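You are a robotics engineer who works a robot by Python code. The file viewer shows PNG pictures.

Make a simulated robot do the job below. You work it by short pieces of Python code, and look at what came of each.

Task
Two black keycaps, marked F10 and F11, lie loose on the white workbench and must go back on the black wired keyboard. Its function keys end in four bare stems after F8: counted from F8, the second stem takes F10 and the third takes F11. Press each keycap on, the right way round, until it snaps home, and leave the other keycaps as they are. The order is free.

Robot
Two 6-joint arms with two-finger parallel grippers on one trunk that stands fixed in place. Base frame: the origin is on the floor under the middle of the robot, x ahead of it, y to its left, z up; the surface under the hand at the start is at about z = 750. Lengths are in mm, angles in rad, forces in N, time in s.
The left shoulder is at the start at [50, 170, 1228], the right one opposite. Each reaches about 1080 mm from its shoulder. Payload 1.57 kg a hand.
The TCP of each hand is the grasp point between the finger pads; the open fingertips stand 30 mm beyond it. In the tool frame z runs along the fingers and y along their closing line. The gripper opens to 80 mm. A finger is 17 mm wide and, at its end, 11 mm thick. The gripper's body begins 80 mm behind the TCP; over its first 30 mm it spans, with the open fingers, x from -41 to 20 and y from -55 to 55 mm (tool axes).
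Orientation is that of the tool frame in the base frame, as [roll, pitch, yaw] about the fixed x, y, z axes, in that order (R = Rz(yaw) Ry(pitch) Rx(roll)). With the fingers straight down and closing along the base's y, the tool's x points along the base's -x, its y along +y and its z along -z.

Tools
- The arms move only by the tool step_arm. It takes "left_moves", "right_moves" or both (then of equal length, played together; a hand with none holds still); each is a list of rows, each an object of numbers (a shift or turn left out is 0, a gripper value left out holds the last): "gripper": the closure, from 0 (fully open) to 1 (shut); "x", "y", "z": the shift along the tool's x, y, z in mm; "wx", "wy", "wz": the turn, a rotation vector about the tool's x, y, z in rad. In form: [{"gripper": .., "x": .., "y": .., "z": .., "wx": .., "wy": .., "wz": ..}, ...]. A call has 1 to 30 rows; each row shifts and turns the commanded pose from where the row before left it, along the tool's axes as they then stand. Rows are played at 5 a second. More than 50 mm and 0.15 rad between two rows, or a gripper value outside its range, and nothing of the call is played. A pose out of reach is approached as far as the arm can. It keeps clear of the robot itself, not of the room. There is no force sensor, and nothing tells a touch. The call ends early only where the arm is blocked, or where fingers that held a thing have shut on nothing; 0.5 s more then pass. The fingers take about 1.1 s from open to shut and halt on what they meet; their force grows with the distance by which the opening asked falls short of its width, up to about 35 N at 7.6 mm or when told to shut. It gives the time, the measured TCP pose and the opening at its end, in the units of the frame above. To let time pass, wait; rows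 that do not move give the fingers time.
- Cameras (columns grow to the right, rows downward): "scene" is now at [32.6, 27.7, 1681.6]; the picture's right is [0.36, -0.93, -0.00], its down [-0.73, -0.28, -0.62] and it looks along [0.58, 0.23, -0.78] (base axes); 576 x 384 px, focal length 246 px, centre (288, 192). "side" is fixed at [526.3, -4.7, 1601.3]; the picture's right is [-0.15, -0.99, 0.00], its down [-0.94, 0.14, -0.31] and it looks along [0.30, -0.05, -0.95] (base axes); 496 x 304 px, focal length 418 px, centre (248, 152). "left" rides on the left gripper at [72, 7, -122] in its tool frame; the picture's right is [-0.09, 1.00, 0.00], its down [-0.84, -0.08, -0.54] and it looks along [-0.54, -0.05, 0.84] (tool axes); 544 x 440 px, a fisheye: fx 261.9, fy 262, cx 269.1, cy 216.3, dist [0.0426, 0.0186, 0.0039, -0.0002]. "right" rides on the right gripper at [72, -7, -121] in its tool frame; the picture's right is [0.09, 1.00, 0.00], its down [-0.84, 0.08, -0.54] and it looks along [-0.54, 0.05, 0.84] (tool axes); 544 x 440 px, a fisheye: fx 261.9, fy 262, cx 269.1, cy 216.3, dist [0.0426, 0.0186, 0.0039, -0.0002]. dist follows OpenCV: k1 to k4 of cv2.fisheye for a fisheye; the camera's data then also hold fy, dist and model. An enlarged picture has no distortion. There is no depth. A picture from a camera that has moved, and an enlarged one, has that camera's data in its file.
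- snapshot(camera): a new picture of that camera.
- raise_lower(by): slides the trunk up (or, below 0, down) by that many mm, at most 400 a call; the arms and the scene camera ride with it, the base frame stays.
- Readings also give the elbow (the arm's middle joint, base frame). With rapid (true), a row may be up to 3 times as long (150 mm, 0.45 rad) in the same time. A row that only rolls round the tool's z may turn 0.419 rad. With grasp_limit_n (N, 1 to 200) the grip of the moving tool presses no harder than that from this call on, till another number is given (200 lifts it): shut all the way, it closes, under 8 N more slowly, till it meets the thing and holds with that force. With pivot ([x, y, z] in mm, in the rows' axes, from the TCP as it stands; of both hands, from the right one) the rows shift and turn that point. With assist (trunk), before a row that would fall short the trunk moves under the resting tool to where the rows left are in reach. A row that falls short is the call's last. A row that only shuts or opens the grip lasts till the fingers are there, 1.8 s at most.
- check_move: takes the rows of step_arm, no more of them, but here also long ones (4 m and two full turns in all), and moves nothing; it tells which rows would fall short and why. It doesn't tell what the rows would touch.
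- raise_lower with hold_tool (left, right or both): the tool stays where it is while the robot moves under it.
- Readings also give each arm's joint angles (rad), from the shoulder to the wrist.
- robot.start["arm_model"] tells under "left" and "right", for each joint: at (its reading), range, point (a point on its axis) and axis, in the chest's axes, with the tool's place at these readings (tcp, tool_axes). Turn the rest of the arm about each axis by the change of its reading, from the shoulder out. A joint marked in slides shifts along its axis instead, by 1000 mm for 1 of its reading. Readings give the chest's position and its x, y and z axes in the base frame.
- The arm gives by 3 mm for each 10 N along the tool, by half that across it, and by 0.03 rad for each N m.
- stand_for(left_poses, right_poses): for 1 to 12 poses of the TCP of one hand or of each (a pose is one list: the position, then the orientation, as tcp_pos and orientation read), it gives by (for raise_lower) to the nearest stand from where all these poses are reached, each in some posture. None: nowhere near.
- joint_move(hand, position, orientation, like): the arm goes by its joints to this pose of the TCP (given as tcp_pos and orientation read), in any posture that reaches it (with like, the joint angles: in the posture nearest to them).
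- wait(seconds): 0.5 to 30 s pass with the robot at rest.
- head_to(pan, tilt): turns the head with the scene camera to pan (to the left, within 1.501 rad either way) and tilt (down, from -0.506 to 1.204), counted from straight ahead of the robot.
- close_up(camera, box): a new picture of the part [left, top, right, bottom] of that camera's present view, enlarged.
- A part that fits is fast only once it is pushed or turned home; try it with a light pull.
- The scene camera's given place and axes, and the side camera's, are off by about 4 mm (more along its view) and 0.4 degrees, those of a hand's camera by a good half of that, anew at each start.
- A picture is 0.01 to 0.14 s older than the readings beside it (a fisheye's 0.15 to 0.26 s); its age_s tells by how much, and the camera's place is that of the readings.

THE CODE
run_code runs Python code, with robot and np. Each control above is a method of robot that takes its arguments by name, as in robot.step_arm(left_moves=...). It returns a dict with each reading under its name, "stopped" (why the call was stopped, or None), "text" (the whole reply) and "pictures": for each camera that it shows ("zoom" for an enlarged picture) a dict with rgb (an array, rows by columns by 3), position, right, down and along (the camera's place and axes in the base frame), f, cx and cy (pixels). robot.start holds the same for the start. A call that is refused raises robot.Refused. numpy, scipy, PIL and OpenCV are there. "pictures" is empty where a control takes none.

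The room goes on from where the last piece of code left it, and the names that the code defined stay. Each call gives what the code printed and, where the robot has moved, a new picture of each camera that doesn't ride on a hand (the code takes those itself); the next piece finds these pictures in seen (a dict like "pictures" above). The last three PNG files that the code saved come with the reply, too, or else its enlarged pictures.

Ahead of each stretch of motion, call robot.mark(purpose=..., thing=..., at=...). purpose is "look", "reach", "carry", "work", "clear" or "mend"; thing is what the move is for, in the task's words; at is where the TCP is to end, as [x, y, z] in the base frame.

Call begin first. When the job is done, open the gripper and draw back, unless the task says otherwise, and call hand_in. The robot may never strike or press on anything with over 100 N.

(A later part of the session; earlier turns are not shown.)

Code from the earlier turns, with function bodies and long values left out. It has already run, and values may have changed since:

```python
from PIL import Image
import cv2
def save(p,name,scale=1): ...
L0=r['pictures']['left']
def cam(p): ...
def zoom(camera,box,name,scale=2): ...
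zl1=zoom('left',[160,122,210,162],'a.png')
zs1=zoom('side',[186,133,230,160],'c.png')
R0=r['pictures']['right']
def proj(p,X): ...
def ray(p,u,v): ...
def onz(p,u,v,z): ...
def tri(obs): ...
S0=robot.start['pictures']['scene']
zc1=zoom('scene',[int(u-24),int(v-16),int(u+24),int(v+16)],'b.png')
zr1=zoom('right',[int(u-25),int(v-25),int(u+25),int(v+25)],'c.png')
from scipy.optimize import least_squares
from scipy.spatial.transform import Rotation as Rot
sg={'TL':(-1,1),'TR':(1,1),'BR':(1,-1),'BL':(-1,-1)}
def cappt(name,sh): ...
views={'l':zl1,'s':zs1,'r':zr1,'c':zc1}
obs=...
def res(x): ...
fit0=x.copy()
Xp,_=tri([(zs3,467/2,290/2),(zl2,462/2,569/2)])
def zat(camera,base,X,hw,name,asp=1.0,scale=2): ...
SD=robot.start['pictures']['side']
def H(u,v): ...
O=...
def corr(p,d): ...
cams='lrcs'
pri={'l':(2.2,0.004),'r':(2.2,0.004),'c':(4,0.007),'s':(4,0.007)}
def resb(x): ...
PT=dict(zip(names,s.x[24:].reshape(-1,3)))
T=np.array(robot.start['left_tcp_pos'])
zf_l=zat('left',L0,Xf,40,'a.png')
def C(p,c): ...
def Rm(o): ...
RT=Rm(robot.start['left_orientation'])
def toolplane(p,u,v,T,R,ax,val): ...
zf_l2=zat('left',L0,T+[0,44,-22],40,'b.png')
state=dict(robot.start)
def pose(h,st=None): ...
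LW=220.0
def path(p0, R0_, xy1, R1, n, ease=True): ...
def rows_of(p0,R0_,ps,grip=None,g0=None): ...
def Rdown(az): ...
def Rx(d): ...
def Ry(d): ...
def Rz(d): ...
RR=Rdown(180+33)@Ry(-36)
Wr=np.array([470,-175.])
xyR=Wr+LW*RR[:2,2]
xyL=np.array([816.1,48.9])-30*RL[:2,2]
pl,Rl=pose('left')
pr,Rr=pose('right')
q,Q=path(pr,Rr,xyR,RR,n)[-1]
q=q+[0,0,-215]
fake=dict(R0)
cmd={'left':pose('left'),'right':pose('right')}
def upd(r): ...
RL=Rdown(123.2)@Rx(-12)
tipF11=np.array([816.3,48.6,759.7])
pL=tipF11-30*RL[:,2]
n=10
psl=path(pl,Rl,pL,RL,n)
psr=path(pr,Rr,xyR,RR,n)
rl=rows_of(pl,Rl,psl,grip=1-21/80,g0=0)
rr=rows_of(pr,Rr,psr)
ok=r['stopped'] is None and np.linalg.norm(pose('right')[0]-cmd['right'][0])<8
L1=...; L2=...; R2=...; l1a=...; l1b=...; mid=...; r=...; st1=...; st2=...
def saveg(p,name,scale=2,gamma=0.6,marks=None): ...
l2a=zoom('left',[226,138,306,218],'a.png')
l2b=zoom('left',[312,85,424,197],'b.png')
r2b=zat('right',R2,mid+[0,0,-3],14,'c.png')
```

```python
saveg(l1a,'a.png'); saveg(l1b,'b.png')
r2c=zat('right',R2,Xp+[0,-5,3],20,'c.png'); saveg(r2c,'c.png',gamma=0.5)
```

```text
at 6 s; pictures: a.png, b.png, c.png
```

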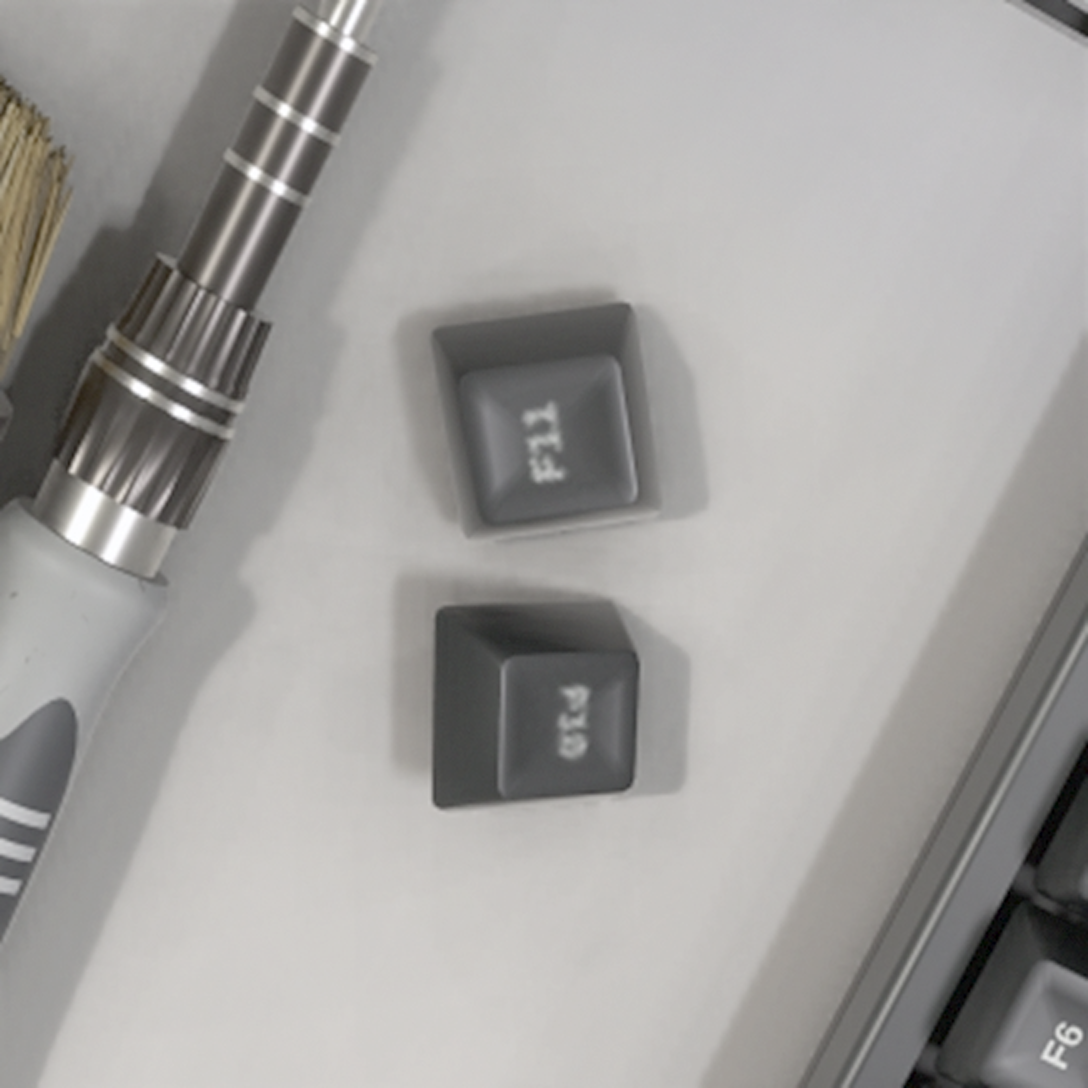

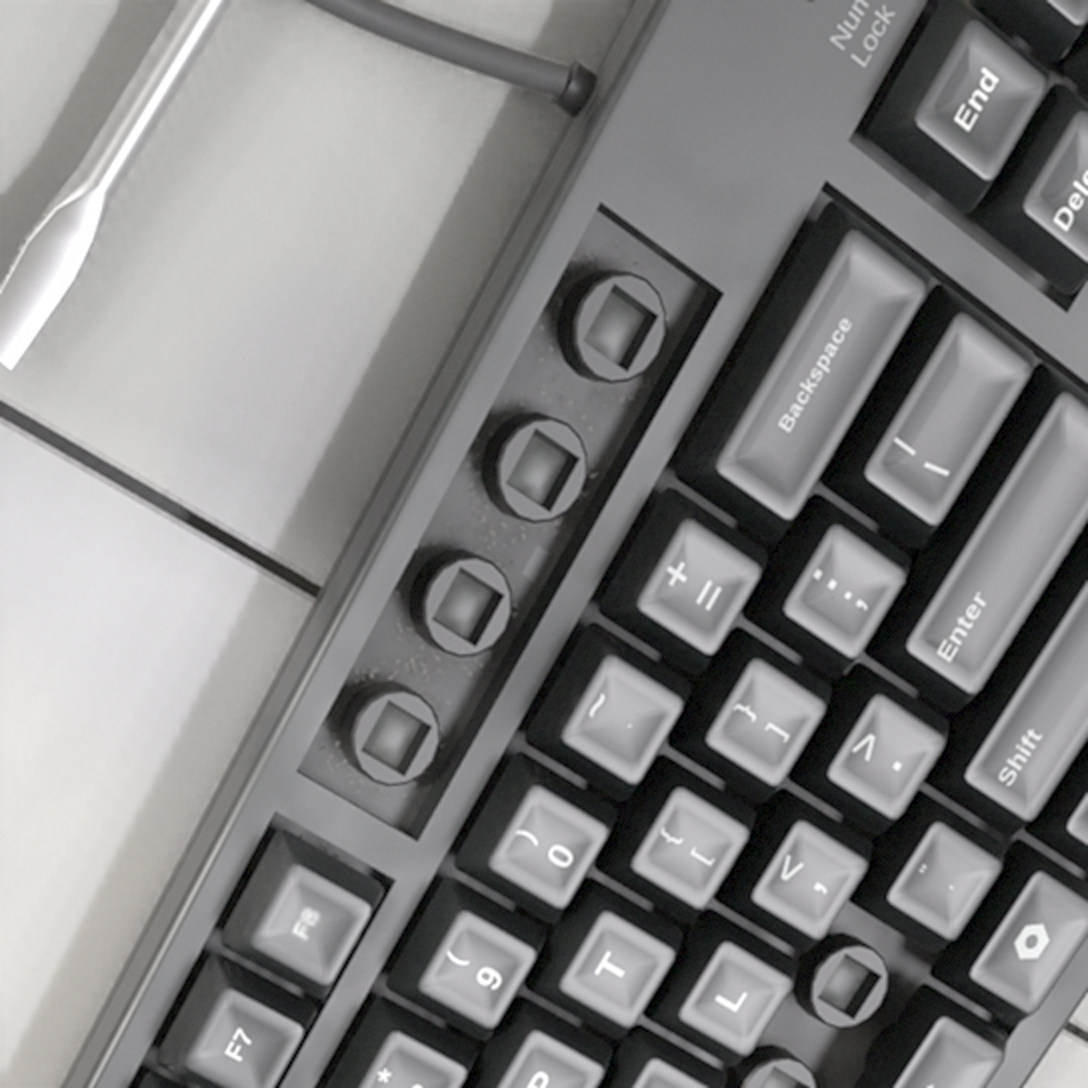

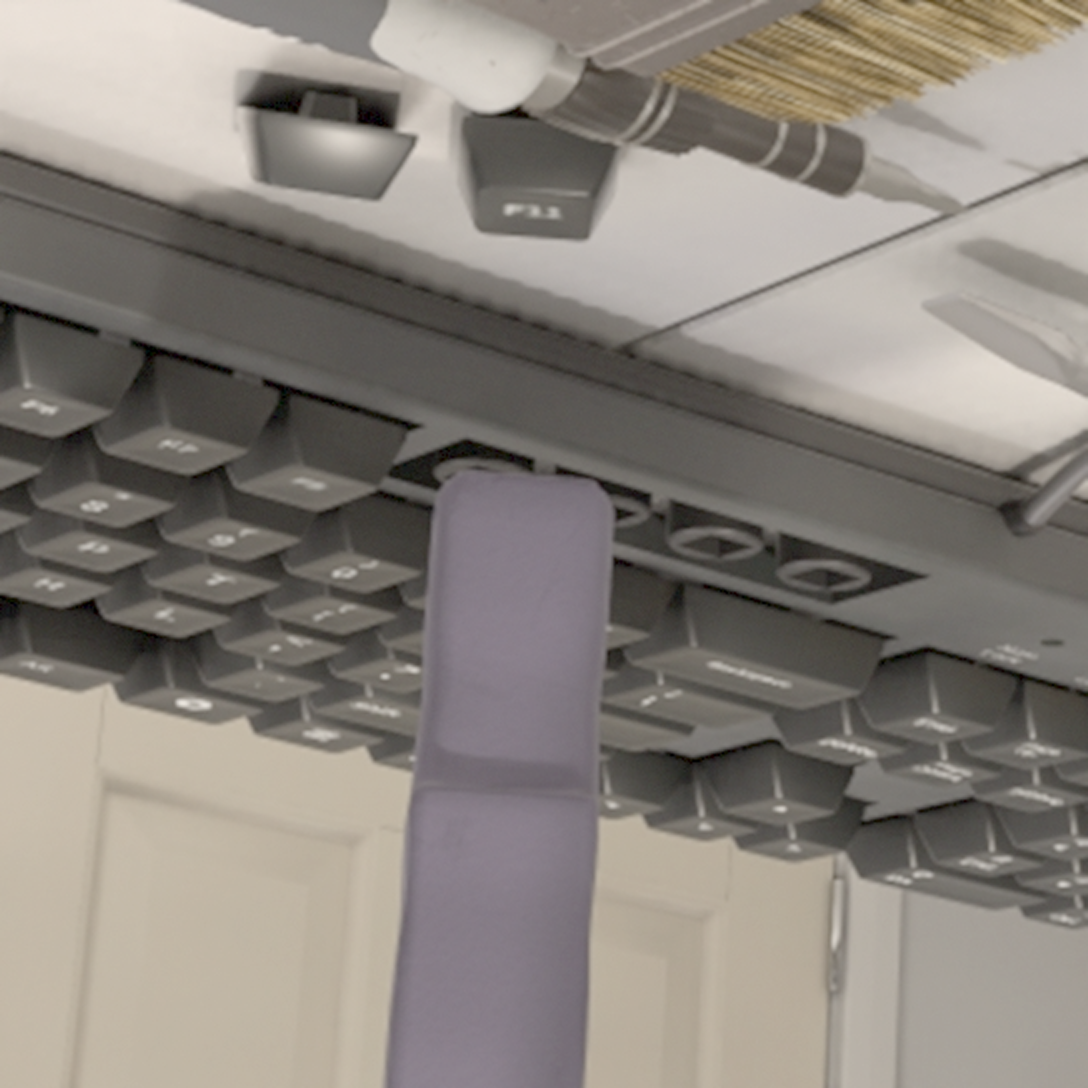

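```python
from scipy.ndimage import map_coordinates, gaussian_filter
from scipy.spatial import ConvexHull
st0=robot.start
def orth(p):
    M=np.c_[p['right'],p['down'],p['along']]; U,_,V=np.linalg.svd(M); return U@V
def camfix(p,mount,shot,tcp):
    M=orth(p); pos=p['position']+M@mount[:3]; M=M@Rot.from_rotvec(mount[3:]).as_matrix()
    Rn=Rot.from_rotvec(shot[3:]).as_matrix(); pos=tcp+Rn@(pos-tcp)+shot[:3]; M=Rn@M
    q=dict(p); q['position']=pos; q['right'],q['down'],q['along']=M.T; return q
SH={'L0':('l',pose('left',st0)[0]),'L1':('l',pose('left',st1)[0]),'L2':('l',pose('left',st2)[0]),
    'R0':('r',pose('right',st0)[0]),'R2':('r',pose('right',st2)[0]),'S':('s',SD['position']),'C':('c',S0['position'])}
m0={'l':'L0','r':'R0','c':'C','s':'S'}
PO=[(n,m0[c],p,u,v) for n in O if n[:2]!='sd' and n not in('F11sTR','F10sBR') for c,p,u,v in O[n]]
def addp(shot,p,d):
    for n,(u,v) in d.items(): PO.append((n,shot,p,u,v))
addp('L2',l2b,{'P12TR':(676,160),'P12BR':(726,206),'P12BL':(673,280),'P12TL':(622,238),'P11TR':(544,358),'P11BR':(593,397),'P11BL':(545,466),'P11TL':(494,428),
 'P10TR':(420,542),'P10BR':(469,576),'P10BL':(423,640),'P10TL':(374,607),'P9TR':(304,712),'P9BR':(351,743),'P9BL':(309,802),'P9TL':(261,773),
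 'rTR':(674,46),'rBR':(815,172),'rBL':(316,881),'rTL':(174,801),'+':(718,551),'~':(587,720),'0':(510,905),'F8':(180,1000)})
addp('L1',l1b,{'P12':(619,327),'P11':(541,469),'P10':(467,606),'P9':(395,738),'rTR':(600,204),'rBR':(722,293),'rBL':(418,840),'rTL':(299,771),'+':(677,574),'~':(597,706),'0':(560,856),'F8':(306,924),'F7':(238,1045)})
addp('R2',r2c,{'P11':(715,544),'P12':(824,577),'rTL':(467,439),'rTR':(928,576),'rBR':(833,603),'rBL':(381,475),'F8':(308,485),'F7':(179,446),'0':(343,573),'F11':(533,211)})
addp('L2',l2a,{'F11':(425,383),'F10':(451,749)}); addp('L1',l1a,{'F11':(544,442),'F10':(574,722)})
def kbT(k): return k[:3],Rz(k[3])@Rx(k[4])@Ry(k[5])   # origin: between P10 and P11, X typist's right, Y rear
def kbpt(n,k):
    pitch,hs,rw,rd,rz=k[6:11]
    if n[0]=='P':
        c=n[-2:] if n[-1] in 'LR' else None; i=int(n[1:-2] if c else n[1:])
        x=np.array([(i-10.5)*pitch,0,0.])
        if c: x+=[sg[c][0]*hs/2,sg[c][1]*hs/2,0]
    else: x=np.array([sg[n[1:]][0]*rw/2,sg[n[1:]][1]*rd/2,rz])
    o,R=kbT(k); return o+R@x
free=['+','0','~','F8','F7','F11','F10']
CN=['sTL','sTR','sBR','sBL','tTL','tTR','tBR','tBL']
ED=[(0,1),(1,2),(2,3),(3,0),(4,5),(5,6),(6,7),(7,4)]
def capV(P,sh): return P[:3]+np.array([cappt(n,sh) for n in CN])@Rm(P[3:]).T
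def findedge(p,a,b,w=3,n=7,trim=0.18,sign=0,inside=None,thr=3):
    g=p.setdefault('_g',gaussian_filter(np.asarray(p['rgb'],float).mean(2),0.7))
    t=(b-a)/np.linalg.norm(b-a); nr=np.array([-t[1],t[0]])
    if inside is not None and (inside-a)@nr>0: nr=-nr
    out=[]; ss=np.arange(-w,w+0.01,0.1)
    for f in np.linspace(trim,1-trim,n):
        c=a+(b-a)*f
        if not(5<c[0]<g.shape[1]-5 and 5<c[1]<g.shape[0]-5): continue
        pr=np.mean([map_coordinates(g,((c+t*k)[None]+ss[:,None]*nr)[:,::-1].T,order=3,prefilter=False,mode='nearest') for k in(-1,0,1)],0)
        gr=np.gradient(pr,0.1); gr=np.abs(gr) if sign==0 else gr*sign
        i=gr.argmax()
        if 2<i<len(ss)-3 and gr[i]>thr: out.append(c+ss[i]*nr)
    return out
CV=[('F11','L0',zl1),('F10','L0',zl1),('F11','S',zs1),('F10','S',zs1),('F11','R0',zr1),('F10','R0',zr1),('F11','C',zc1),('F10','C',zc1),('F11','L1',l1a),('F10','L1',l1a),('F11','L2',l2a),('F10','L2',l2a),('F11','R2',r2b),('F10','R2',r2b)]
shn=list(SH)
def unpack(x):
    M={c:x[6*i:6*i+6] for i,c in enumerate(cams)}; j=24
    S={s_:x[j+6*i:j+6*i+6] for i,s_ in enumerate(shn)}; j+=6*len(shn)
    k=x[j:j+11]; j+=11
    F=dict(zip(free,x[j:j+3*len(free)].reshape(-1,3))); j+=3*len(free)
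    return M,S,k,F,x[j:j+7],{'F11':x[j+7:j+13],'F10':x[j+13:j+19]}
def linedist(a,b,pts):
    t=(b-a)/np.linalg.norm(b-a); return (np.asarray(pts)-a)@np.array([-t[1],t[0]])
EO=[]
def resg(x,wc=1/4):
    M,S,k,F,sh,P=unpack(x); o=[]; cache={}
    def cf(s_,p):
        if id(p) not in cache: cache[id(p)]=camfix(p,M[SH[s_][0]],S[s_],SH[s_][1])
        return cache[id(p)]
    for n,s_,p,u,v in PO: o+=list((proj(cf(s_,p),F[n] if n in F else kbpt(n,k))-H(u,v))/0.5)
    for (c,v),d in obs.items():
        V=capV(P[c],sh)
        for n,uv in d.items(): o+=list((proj(cf(m0[v],views[v]),V[CN.index(n)])-H(*uv))*wc)
    for c,s_,p,e,pts in EO:
        uv=proj(cf(s_,p),capV(P[c],sh)[list(e)]); o+=list(linedist(uv[0],uv[1],pts)/0.7)
    for c in cams: o+=list(M[c][:3]/pri[c][0])+list(M[c][3:]/pri[c][1])
    for s_ in shn: o+=list(S[s_][:3]/0.45)+list(S[s_][3:]/0.002)
    o+=[k[4]/0.3,k[5]/0.05]
    return np.array(o)
xg=np.r_[np.zeros(24+6*len(shn)),881.4,115.6,770.1,88.3,0,0,18.9,7.5,77.2,20.2,0,np.concatenate([PT[n] for n in free]),fit0[:19]]
xg=least_squares(resg,xg,x_scale='jac',loss='soft_l1').x
def siledges(q,V):
    uv=proj(q,V); hv=list(ConvexHull(uv).vertices); hs={frozenset((hv[i],hv[i-1])) for i in range(len(hv))}
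    return uv,[e for e in ED if frozenset(e) in hs]
for it,w in enumerate((6,3)):
    M,S,k,F,sh,P=unpack(xg); EO.clear()
    for c,s_,p in CV:
        q=camfix(p,M[SH[s_][0]],S[s_],SH[s_][1]); uv,es=siledges(q,capV(P[c],sh))
        for e in es:
            if s_=='R2' and e[0]<4: continue
            if s_=='L2' and c=='F10' and e==(2,3): continue
            pts=findedge(p,uv[e[0]],uv[e[1]],w=w,sign=1,inside=uv.mean(0))
            if len(pts)>2: EO.append((c,s_,p,e,pts))
    sol=least_squares(resg,xg,x_scale='jac',loss='soft_l1'); xg=sol.x
M,S,k,F,sh,P=unpack(xg)
print('rms',np.sqrt(np.mean(sol.fun**2)))
for c in cams: print(c,M[c][:3],np.degrees(M[c][3:]))
for s_ in shn: print(s_,S[s_][:3],np.degrees(S[s_][3:]))
print('kb',k); print(F); print('shape',sh)
for c in P: print(c,P[c][:3],np.degrees(P[c][3:]),'lowest skirt',capV(P[c],sh)[:,2].min())
def capmarks(q,V,col=(255,0,0)):
    uv=proj(q,V); return [(uv[:4],col,True),(uv[4:],(0,255,0),True)]
for nm,s_,p in(('a.png','L2',l2a),('b.png','R2',r2b),('c.png','L1',l1a)):
    q=camfix(p,M[SH[s_][0]],S[s_],SH[s_][1]); saveg(p,nm,marks=capmarks(q,capV(P['F11'],sh))+capmarks(q,capV(P['F10'],sh)))
```

```text
rms 0.8278358784124679
l [ 0.73 -1.66  2.24] [ 0.14  0.08 -0.05]
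r [-1.53  0.06 -2.08] [-0.07  0.03  0.14]
c [-1.76  0.04 -0.69] [ 0.09  0.02 -0.07]
s [-0.99 -0.27  1.83] [ 0.05 -0.04 -0.12]
L0 [ 0.08 -0.09 -0.33] [-0.02  0.06  0.02]
L1 [-0.1  -0.31  0.11] [-0.04  0.05  0.  ]
L2 [0.12 0.64 0.09] [ 0.03 -0.11 -0.01]
R0 [-0.08 -0.12  0.02] [-0.02 -0.06  0.06]
R2 [-0.01  0.06  0.06] [ 0.06  0.1  -0.03]
S [ 0.01  0.01 -0.02] [-0.   -0.    0.01]
C [-0.01  0.02  0.01] [-0.   -0.01  0.  ]
kb [881.99 116.06 767.01  88.25  -0.14   0.    18.96   7.22  77.37  20.38
  -0.27]
{'+': array([903.23, 122.86, 774.83]), '0': array([908.11,  84.68, 774.66]), '~': array([902.08, 103.93, 774.79]), 'F8': array([879.13,  60.91, 774.74]), 'F7': array([878.44,  42.01, 774.62]), 'F11': array([816.3 ,  48.9 , 760.46]), 'F10': array([828.33,  28.3 , 760.02])}
shape [17.55 17.76 12.44 13.19  8.39  0.51  0.33]
F11 [817.11  49.71 752.63] [ -1.45  -0.5  123.23] lowest skirt 752.3299340923073
F10 [824.44  26.41 753.04] [-26.93  -0.38 -68.21] lowest skirt 748.9621111344056
at 6 s; pictures: a.png, b.png, c.png
```

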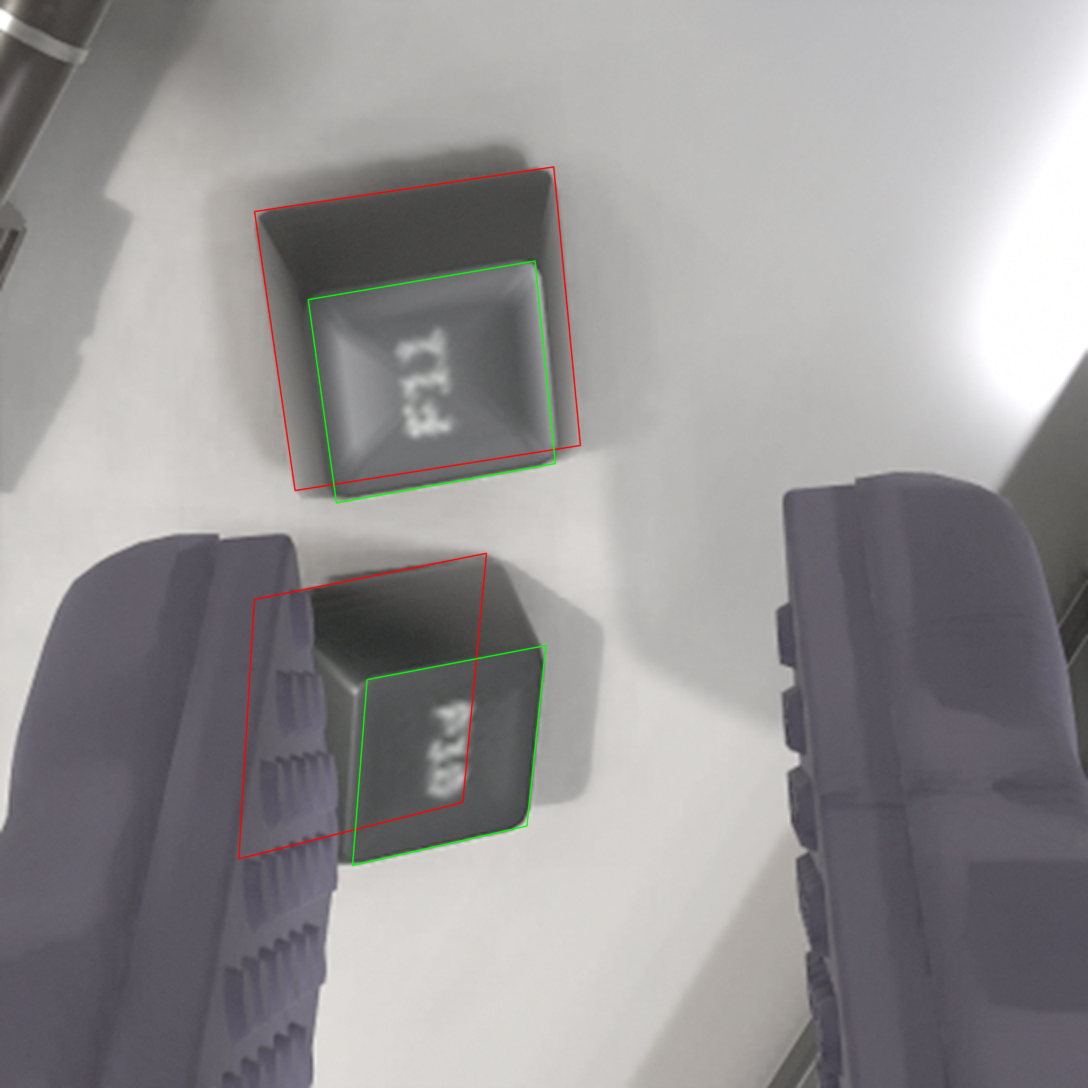

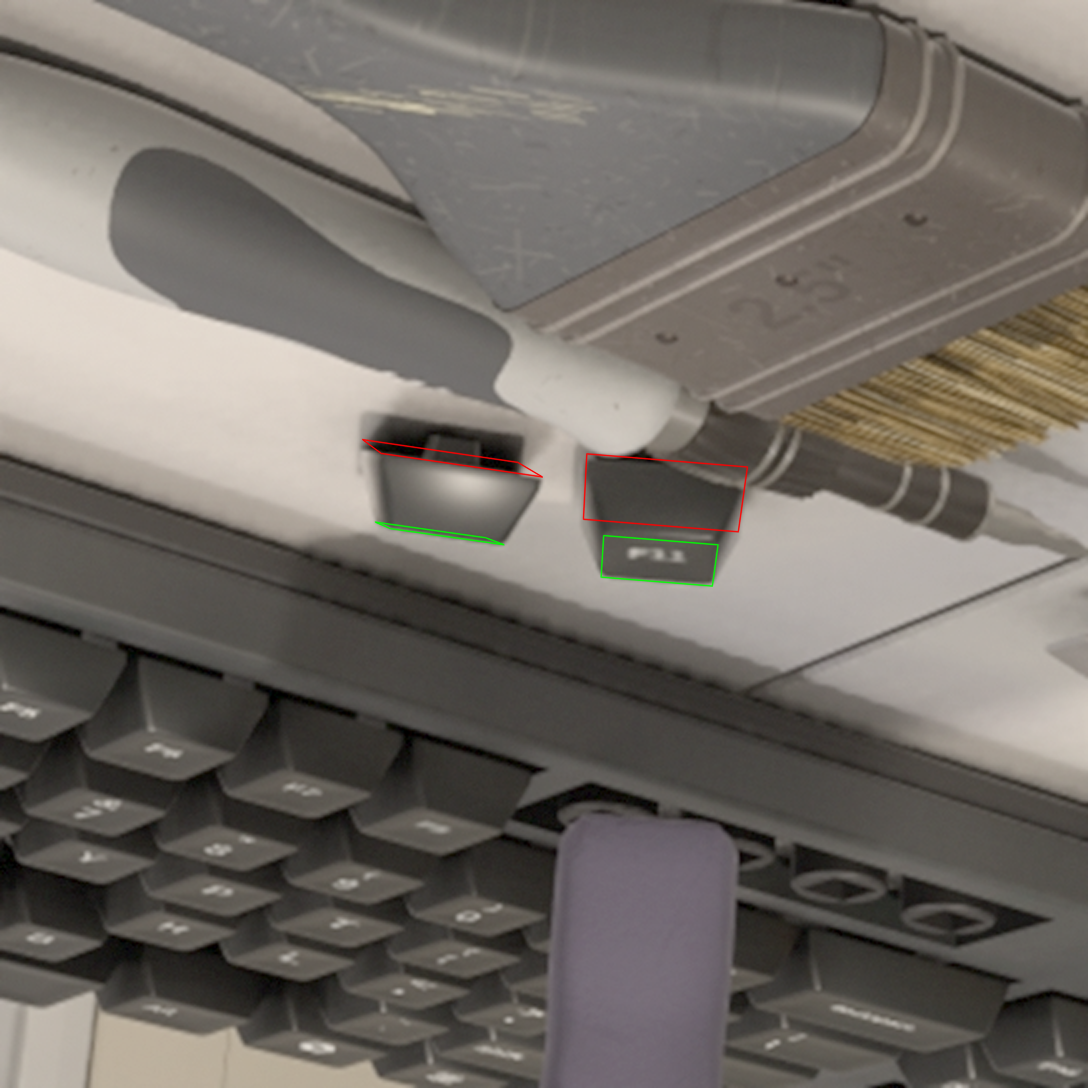

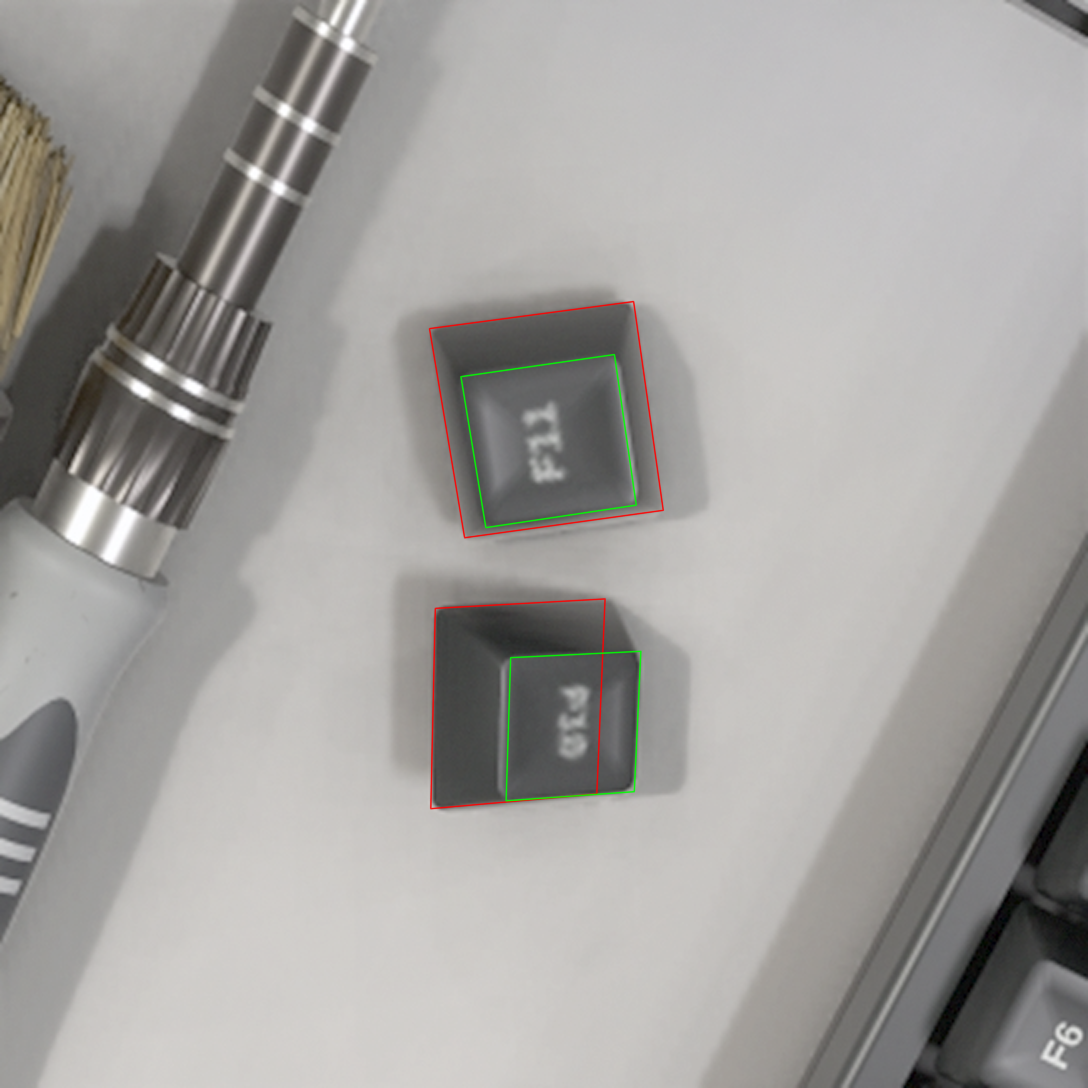

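```python
def intool(p,st,h='left'):
    T_,R_=pose(h,st); q=dict(p); q['position']=R_.T@(p['position']-T_)
    for k_ in('right','down','along'): q[k_]=R_.T@p[k_]
    return q
nomL=[intool(p,st) for p,st in((L0,st0),(L1,st1),(L2,st2))]
NOM={k_:np.mean([q[k_] for q in nomL],0) for k_ in('position','right','down','along')}; print(NOM['position'],[q['position'] for q in nomL])
def toolcam(p,mount):
    q=dict(p); q.update(NOM); return camfix(q,mount,np.zeros(6),np.zeros(3))
FO=[(zf_l,80.2,1,-1,592,377),(zf_l,80.2,-1,-1,663,672),(zf_l2,80.2,1,1,408,384),(zf_l2,80.2,-1,1,397,692),(l2a,21.3,1,-1,292,533),(l2a,21.3,1,1,784,490)]
def resg2(x):
    M,S,k,F,sh,P=unpack(x); o=list(resg(x)); fx,e,fz=x[-3:]
    for p,w,sx,sy,u,v in FO: o+=list((proj(toolcam(p,M['l']),[sx*fx,sy*(w/2+e),fz])-H(u,v))/1.5)
    o+=[(fz-30)/0.5,P['F11'][3]/0.001,P['F11'][4]/0.001,P['F10'][4]/0.001,sh[6]/0.02,k[4]/0.05]
    q=camfix(r2b,M['r'],S['R2'],SH['R2'][1]); V=capV(P['F10'],sh)
    o+=list((proj(q,V[2])-H(360,449))/1.0)+list((proj(q,V[0])-H(543,479))/1.0)
    return np.array(o)
x2=np.r_[xg,8.5,0.8,30]
for it in range(2):
    sol=least_squares(resg2,x2,x_scale='jac',loss='soft_l1',f_scale=2); x2=sol.x
    M,S,k,F,sh,P=unpack(x2)
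    if it==0:
        EO.clear()
        for c,s_,p in CV:
            q=camfix(p,M[SH[s_][0]],S[s_],SH[s_][1]); uv,es=siledges(q,capV(P[c],sh))
            for e in es:
                if s_=='R2' and e[0]<4: continue
                if s_=='L2' and c=='F10' and e==(2,3): continue
                pts=findedge(p,uv[e[0]],uv[e[1]],w=3,sign=1,inside=uv.mean(0))
                if len(pts)>2: EO.append((c,s_,p,e,pts))
print('rms',np.sqrt(np.mean(sol.fun**2)),'finger',x2[-3:],sol.fun[-22:])
for c in cams: print(c,M[c][:3],np.degrees(M[c][3:]))
for s_ in shn: print(s_,S[s_][:3],np.degrees(S[s_][3:]))
print('kb',k); print(F); print('shape',sh)
for c in P: print(c,P[c][:3],np.degrees(P[c][3:]),'lowest skirt',capV(P[c],sh)[:,2].min())
def toolpose(q):
    t=toolcam(q,M['l']); R_=orth(q)@orth(t).T; return q['position']-R_@t['position'],R_
Tv,Rv=toolpose(camfix(l2a,M['l'],S['L2'],SH['L2'][1])); print('tool',Tv,Rot.from_matrix(Rv).as_euler('xyz').round(4).tolist(),'tip',Tv+Rv[:,2]*x2[-1])
FZ=x2[-1]
def fingers(T_,R_,w,up=0):
    return [T_+np.array([[8.5,s*w/2,FZ-up],[8.5,s*(w/2+11),FZ-up],[-8.5,s*(w/2+11),FZ-up],[-8.5,s*w/2,FZ-up]])@R_.T for s in(-1,1)]
def fmarks(q,T_,R_,w,col=(0,255,255)): return [(proj(q,f),col,True) for f in fingers(T_,R_,w)]
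for nm,s_,p in(('a.png','L2',l2a),('b.png','R2',r2b)):
    q=camfix(p,M[SH[s_][0]],S[s_],SH[s_][1]); saveg(p,nm,marks=capmarks(q,capV(P['F11'],sh))+capmarks(q,capV(P['F10'],sh))+fmarks(q,Tv,Rv,21.3))
tipT=P['F11'][:3]+Rm(P['F11'][3:])@[0,0.2,3.5]; print('target tip',tipT)
q=camfix(l1a,M['l'],S['L1'],SH['L1'][1]); saveg(l1a,'c.png',marks=fmarks(q,tipT-FZ*Rv[:,2],Rv,21.3))
```

```text
[  72.23    6.34 -121.69] [array([  72.7 ,    6.55, -122.61]), array([  72.29,    6.22, -121.12]), array([  71.71,    6.24, -121.32])]
rms 1.0625754953384468 finger [ 8.55  0.84 30.04] [ -0.7   -0.49   0.87  -0.41   0.7    0.56   0.07   0.11  -0.06  -0.17
  -0.53   0.25   0.07  -0.26  -0.17   0.12   1.07  -0.14  10.16   0.8
 -12.97  -6.5 ]
l [ 1.83 -2.49  1.47] [ 0.04  0.08 -0.05]
r [-1.07  0.71 -2.18] [-0.05  0.04  0.15]
c [-2.59 -0.91 -1.97] [ 0.07  0.01 -0.08]
s [-0.98 -0.3   0.99] [ 0.07 -0.08 -0.14]
L0 [ 0.4  -0.12 -0.29] [-0.05 -0.01  0.06]
L1 [-0.25 -0.31  0.11] [-0.03  0.07  0.03]
L2 [0.   0.45 0.01] [ 0.01 -0.07 -0.01]
R0 [-0.13 -0.12  0.02] [-0.01 -0.06  0.06]
R2 [0.01 0.09 0.12] [ 0.04  0.1  -0.04]
S [ 0.01  0.01 -0.01] [ 0.   -0.01  0.01]
C [-0.02  0.03  0.03] [-0.   -0.01  0.  ]
kb [882.52 117.   767.14  88.29  -0.01   0.01  18.98   7.24  77.46  20.42
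  -0.27]
{'+': array([903.77, 123.83, 774.95]), '0': array([908.69,  85.6 , 774.79]), '~': array([902.63, 104.87, 774.91]), 'F8': array([879.66,  61.79, 774.89]), 'F7': array([878.97,  42.87, 774.78]), 'F11': array([816.76,  49.75, 760.63]), 'F10': array([828.8 ,  29.12, 760.2 ])}
shape [17.56 17.84 12.64 13.23  8.24  0.7   0.02]
F11 [817.59  50.52 752.74] [ -0.01  -0.01 123.08] lowest skirt 752.7378809580804
F10 [825.11  27.33 753.19] [-24.92   0.01 -67.9 ] lowest skirt 749.4285451619447
tool [810.59  46.24 831.22] [2.9311, -0.0002, 2.1521] tip [815.83  49.69 801.84]
target tip [817.42  50.41 756.24]
at 6 s; pictures: a.png, b.png, c.png
```

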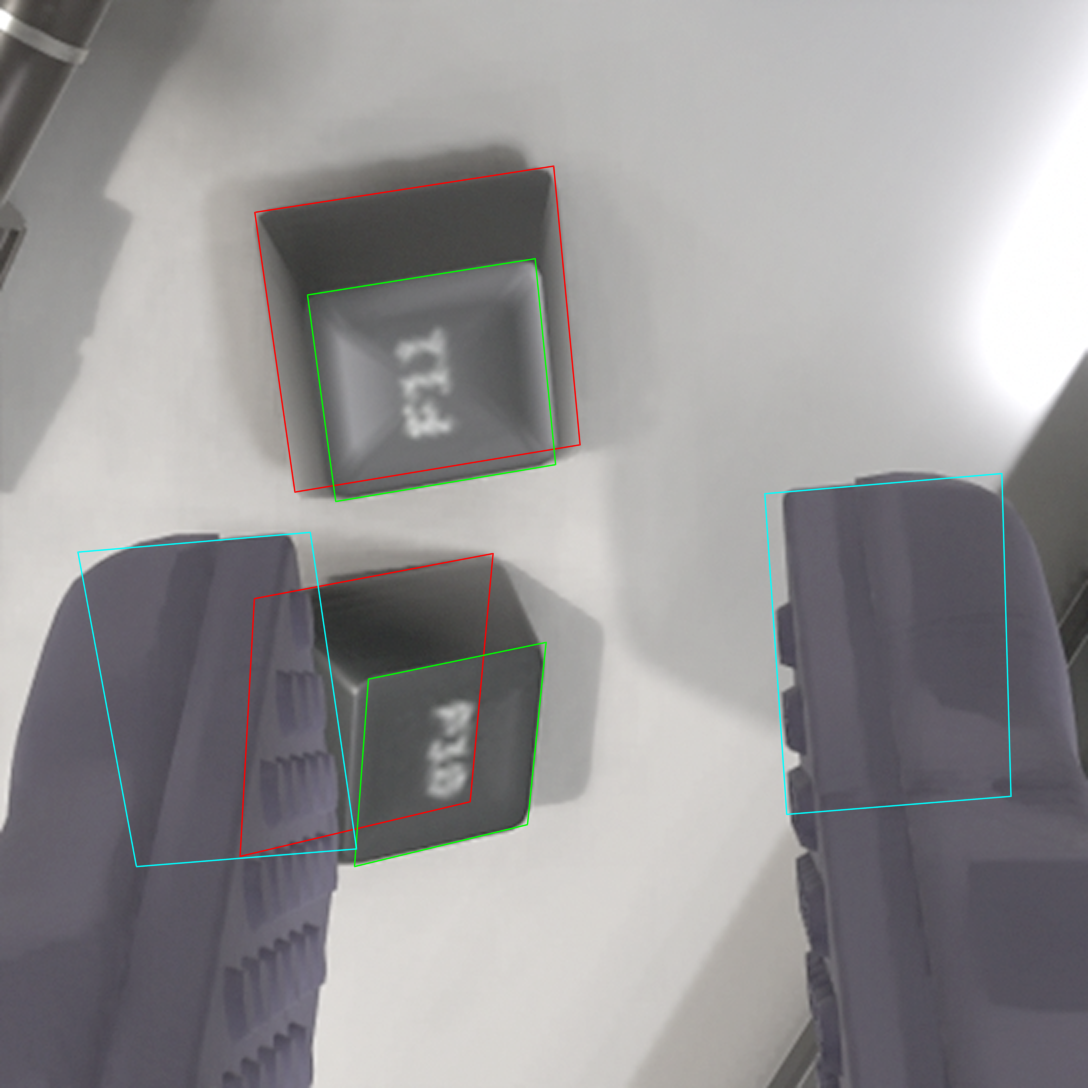

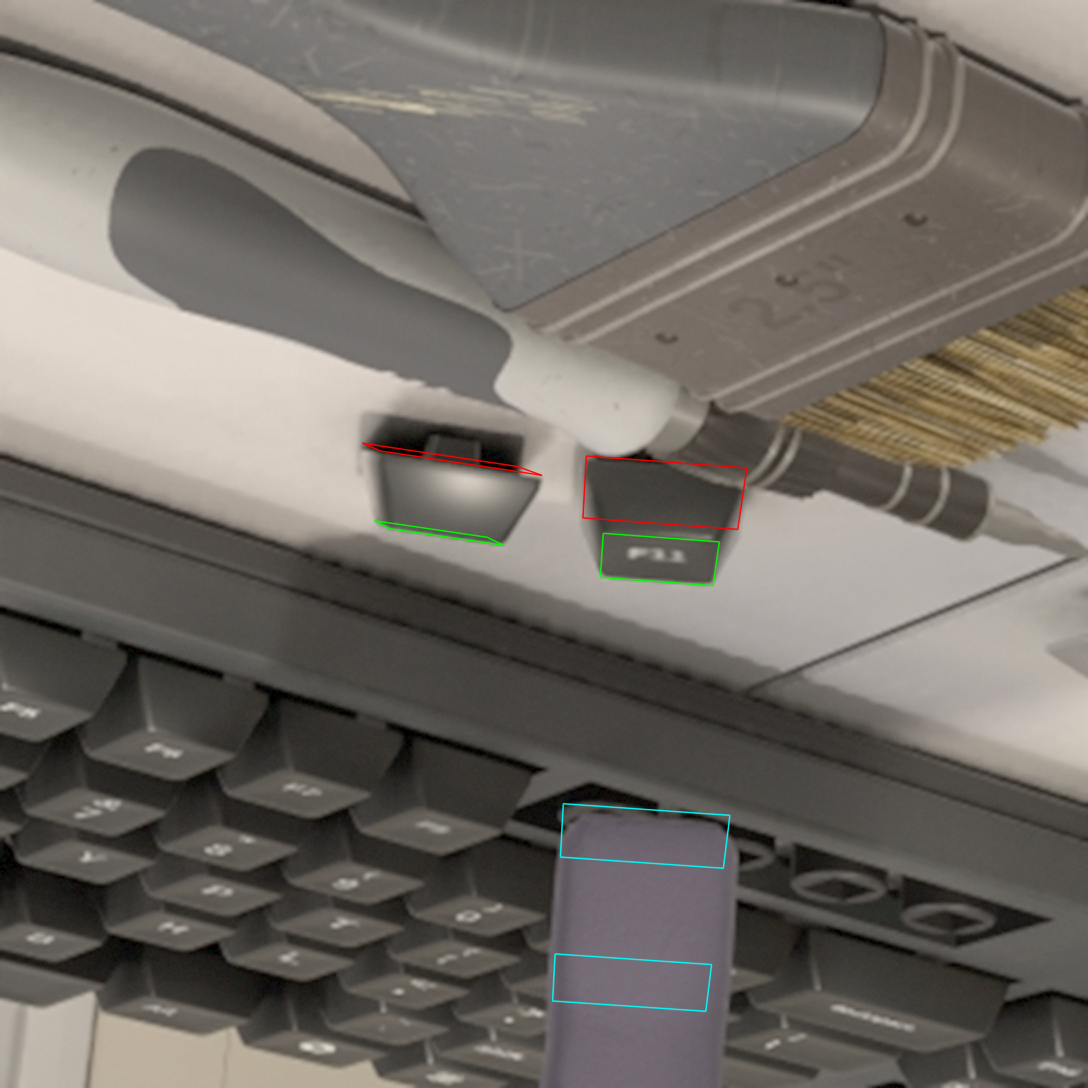

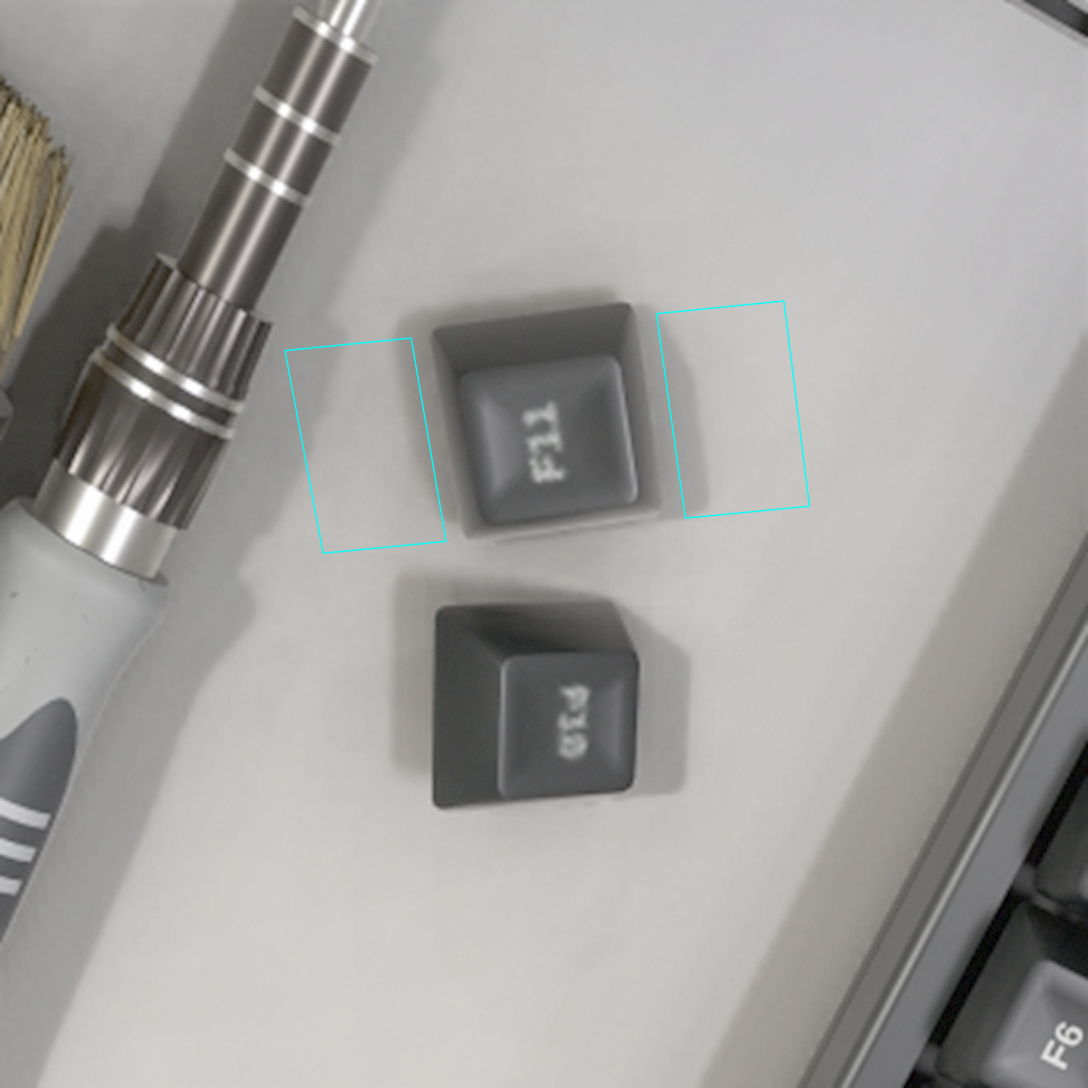

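```python
cmd['left']=(cmd['left'][0]+[0,0,-180],cmd['left'][1])
def move(dxy,R1=None,n=1,grip=None,g0=None,about=FZ,**kw):
    # shift the point 'about' mm along the tool by dxy, turn to R1
    p0,Ra=cmd['left']; R1=Ra if R1 is None else R1
    xy=(p0+about*Ra[:,2])[:2]+np.asarray(dxy)[:2]-about*R1[:2,2]
    ps=path(p0,Ra,xy,R1,n); r=robot.step_arm(left_moves=rows_of(p0,Ra,ps,grip,g0),**kw); cmd['left']=ps[-1]; upd(r); return r
def lift(by):
    r=robot.raise_lower(by=float(by)); cmd['left']=(cmd['left'][0]+[0,0,by],cmd['left'][1]); upd(r); return r
Z6=np.zeros(6)
def look(X,boxL=[222,150,312,240]):
    a=robot.close_up(camera='left',box=boxL)['pictures']['zoom']
    Rb=robot.snapshot(camera='right')['pictures']['right']; u,v=proj(Rb,X)
    b=robot.close_up(camera='right',box=[int(u-14),int(v-14),int(u+14),int(v+14)])['pictures']['zoom']
    qa=camfix(a,M['l'],Z6,np.zeros(3)); qb=camfix(b,M['r'],S['R2'],pose('right')[0])
    T_,R_=toolpose(qa); print('cam-tool tip',T_+FZ*R_[:,2],Rot.from_matrix(R_).as_euler('xyz').round(4).tolist(),'cmd tip',cmd['left'][0]+FZ*cmd['left'][1][:,2])
    return qa,qb,T_,R_
robot.mark(purpose='reach',thing='F11 keycap',at=(tipT-FZ*Rv[:,2]).tolist())
move([1.6,0.6]); lift(-44.5)
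qa,qb,T3,R3=look(tipT+[0,0,8])
for nm,q in(('a.png',qa),('b.png',qb)):
    saveg(q,nm,marks=capmarks(q,capV(P['F11'],sh))+capmarks(q,capV(P['F10'],sh))+fmarks(q,T3,R3,21.3))
l3a,r3a=qa,qb
```

```text
t 6.2 L [811.2  46.4 831. ] [2.93, -0.001, 2.152] w 21.5 chest 1048.3 stopped None
t 7.4 L [812.6  46.1 787.1] [2.93, -0.001, 2.152] w 21.5 chest 1003.3 stopped None
cam-tool tip [817.83  50.86 758.34] [2.931, -0.0009, 2.1523] cmd tip [817.91  49.2  756.63]
at 7 s; pictures: scene, side, a.png, b.png
```

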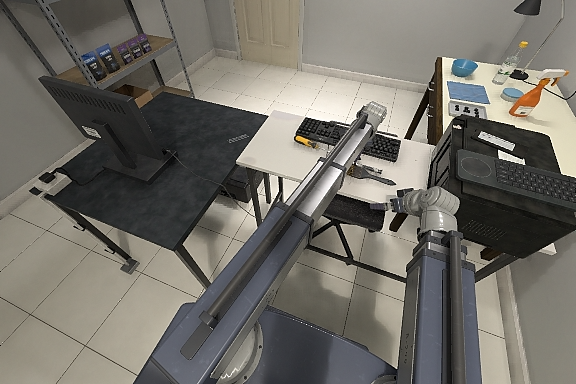

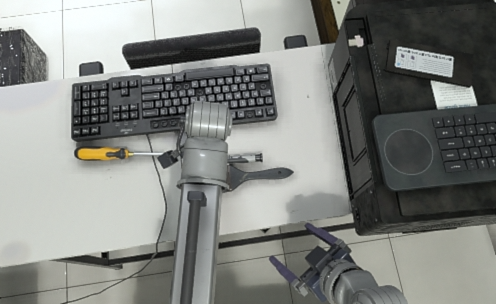

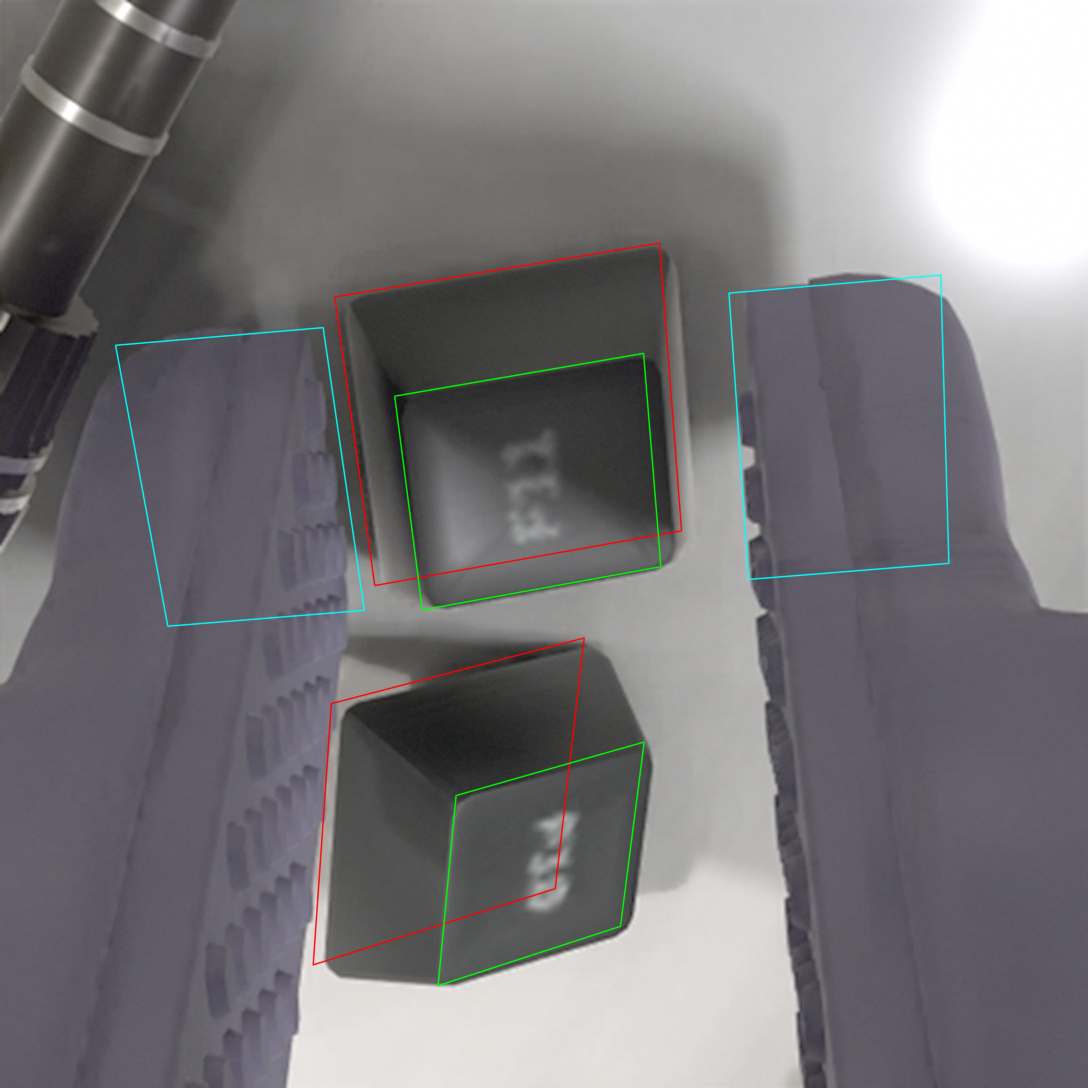

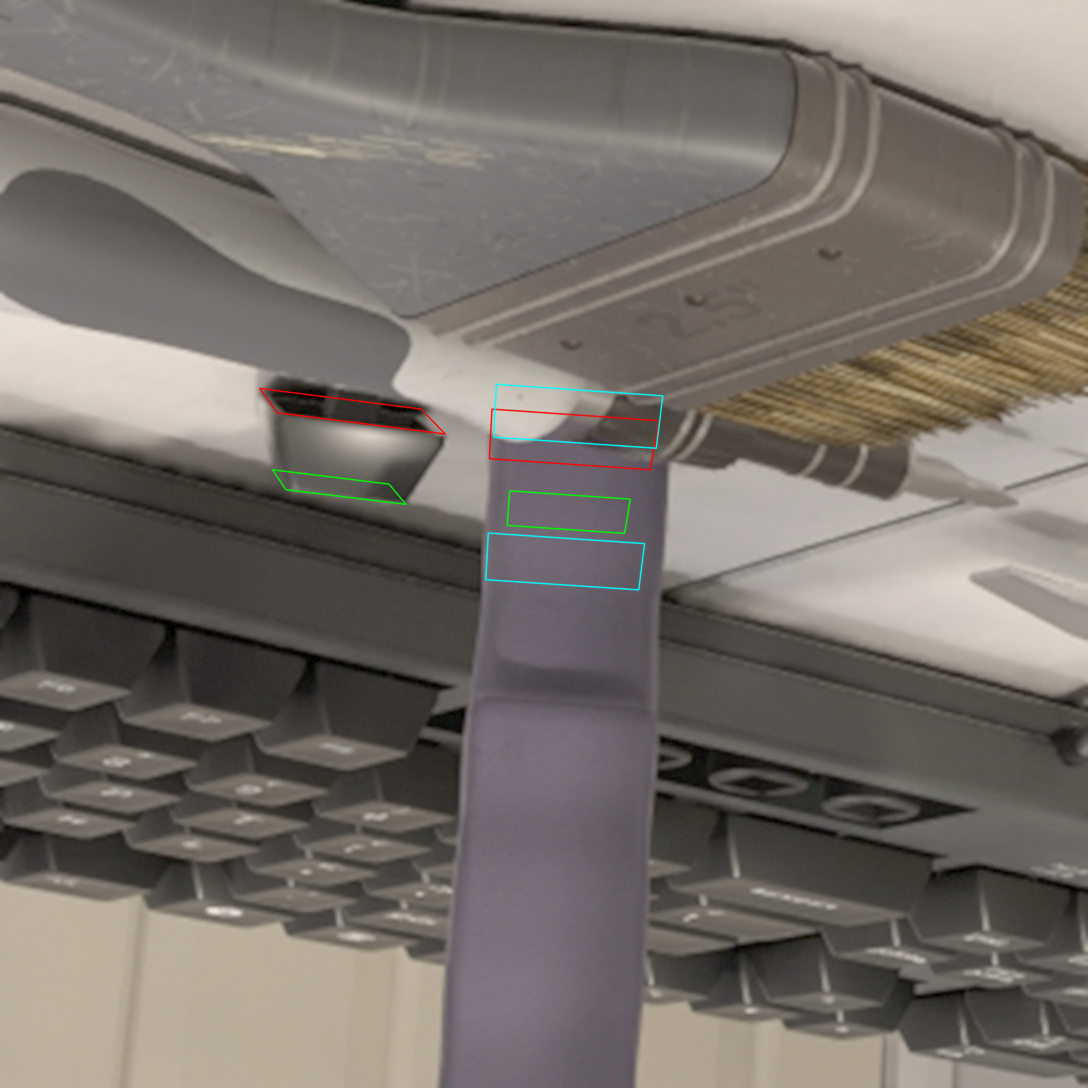

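```python
q=camfix(r2c,M['r'],S['R2'],SH['R2'][1])
stp=toolplane(q,*H(505,793),Tv,Rv,1,-(10.65+15)); print('step in tool',stp)
print('step now',toolplane(r3a,*H(565,703),T3,R3,1,-(10.65+15)))
for n,uv in {'P11':(758,782),'P12':(872,808),'rTR':(978,810),'rBR':(880,829)}.items(): print(n,proj(r3a,kbpt(n,k))-H(*uv))
print(proj(r3a,F['F8'])-H(335,751),proj(r3a,F['F7'])-H(201,720))
for i in range(4):
    r=robot.snapshot(camera='left'); print(r['pictures']['left']['position'],r['pictures']['left']['along'].tolist())
def fitcap(qs,P0,dof=(0,1,2,3,4,5),ws=(8,4,3),skip=(),pri_=(1.0,0.05),sign=1,extra=None):
    Pc=np.array(P0,float); dof=list(dof)
    for w in ws:
        E=[]
        for i,q in enumerate(qs):
            uv,es=siledges(q,capV(Pc,sh))
            for e in es:
                if (i,e) in skip: continue
                pts=findedge(q,uv[e[0]],uv[e[1]],w=w,sign=sign,inside=uv.mean(0),thr=2)
                if len(pts)>2: E.append((q,e,pts))
        def rs(d):
            Q=np.array(P0,float); Q[dof]+=d; V=capV(Q,sh); o=[]
            for q,e,pts in E:
                uv=proj(q,V[list(e)]); o+=list(linedist(uv[0],uv[1],pts)/0.7)
            return np.r_[o,[di/(pri_[0] if j<3 else pri_[1]) for j,di in zip(dof,d)]]
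        s_=least_squares(rs,(Pc-P0)[dof],loss='soft_l1'); Pc=np.array(P0,float); Pc[dof]+=s_.x
    return Pc,[e for q,e,p in E],np.sqrt(np.mean(s_.fun**2))
for c in P:
    Q,es,rms=fitcap([l3a],P[c],dof=(0,1)); print(c,Q-P[c],es,rms)
```

```text
step in tool [  0.35 -25.65  -8.6 ]
step now [  0.53 -25.65  -7.03]
P11 [0.02 0.82]
P12 [-0.74  0.62]
rTR [1.7  0.06]
rBR [-0.54  0.92]
[ 0.67 -0.38] [-0.42 -0.31]
[756.9  97.1 908.1] [0.4013, -0.3809, -0.833]
[756.9  97.1 908.1] [0.4013, -0.3809, -0.833]
[756.9  97.1 908.1] [0.4013, -0.3809, -0.833]
[756.9  97.1 908.1] [0.4013, -0.3809, -0.833]
F11 [ 0.08 -0.17  0.    0.    0.    0.  ] [(0, 1), (1, 2), (7, 4)] 0.4504267541173739
F10 [ 0.73 -0.02  0.    0.    0.    0.  ] [(2, 3), (4, 5), (5, 6)] 0.6349742587031656
at 7 s; pictures: none, as the robot has not moved
```

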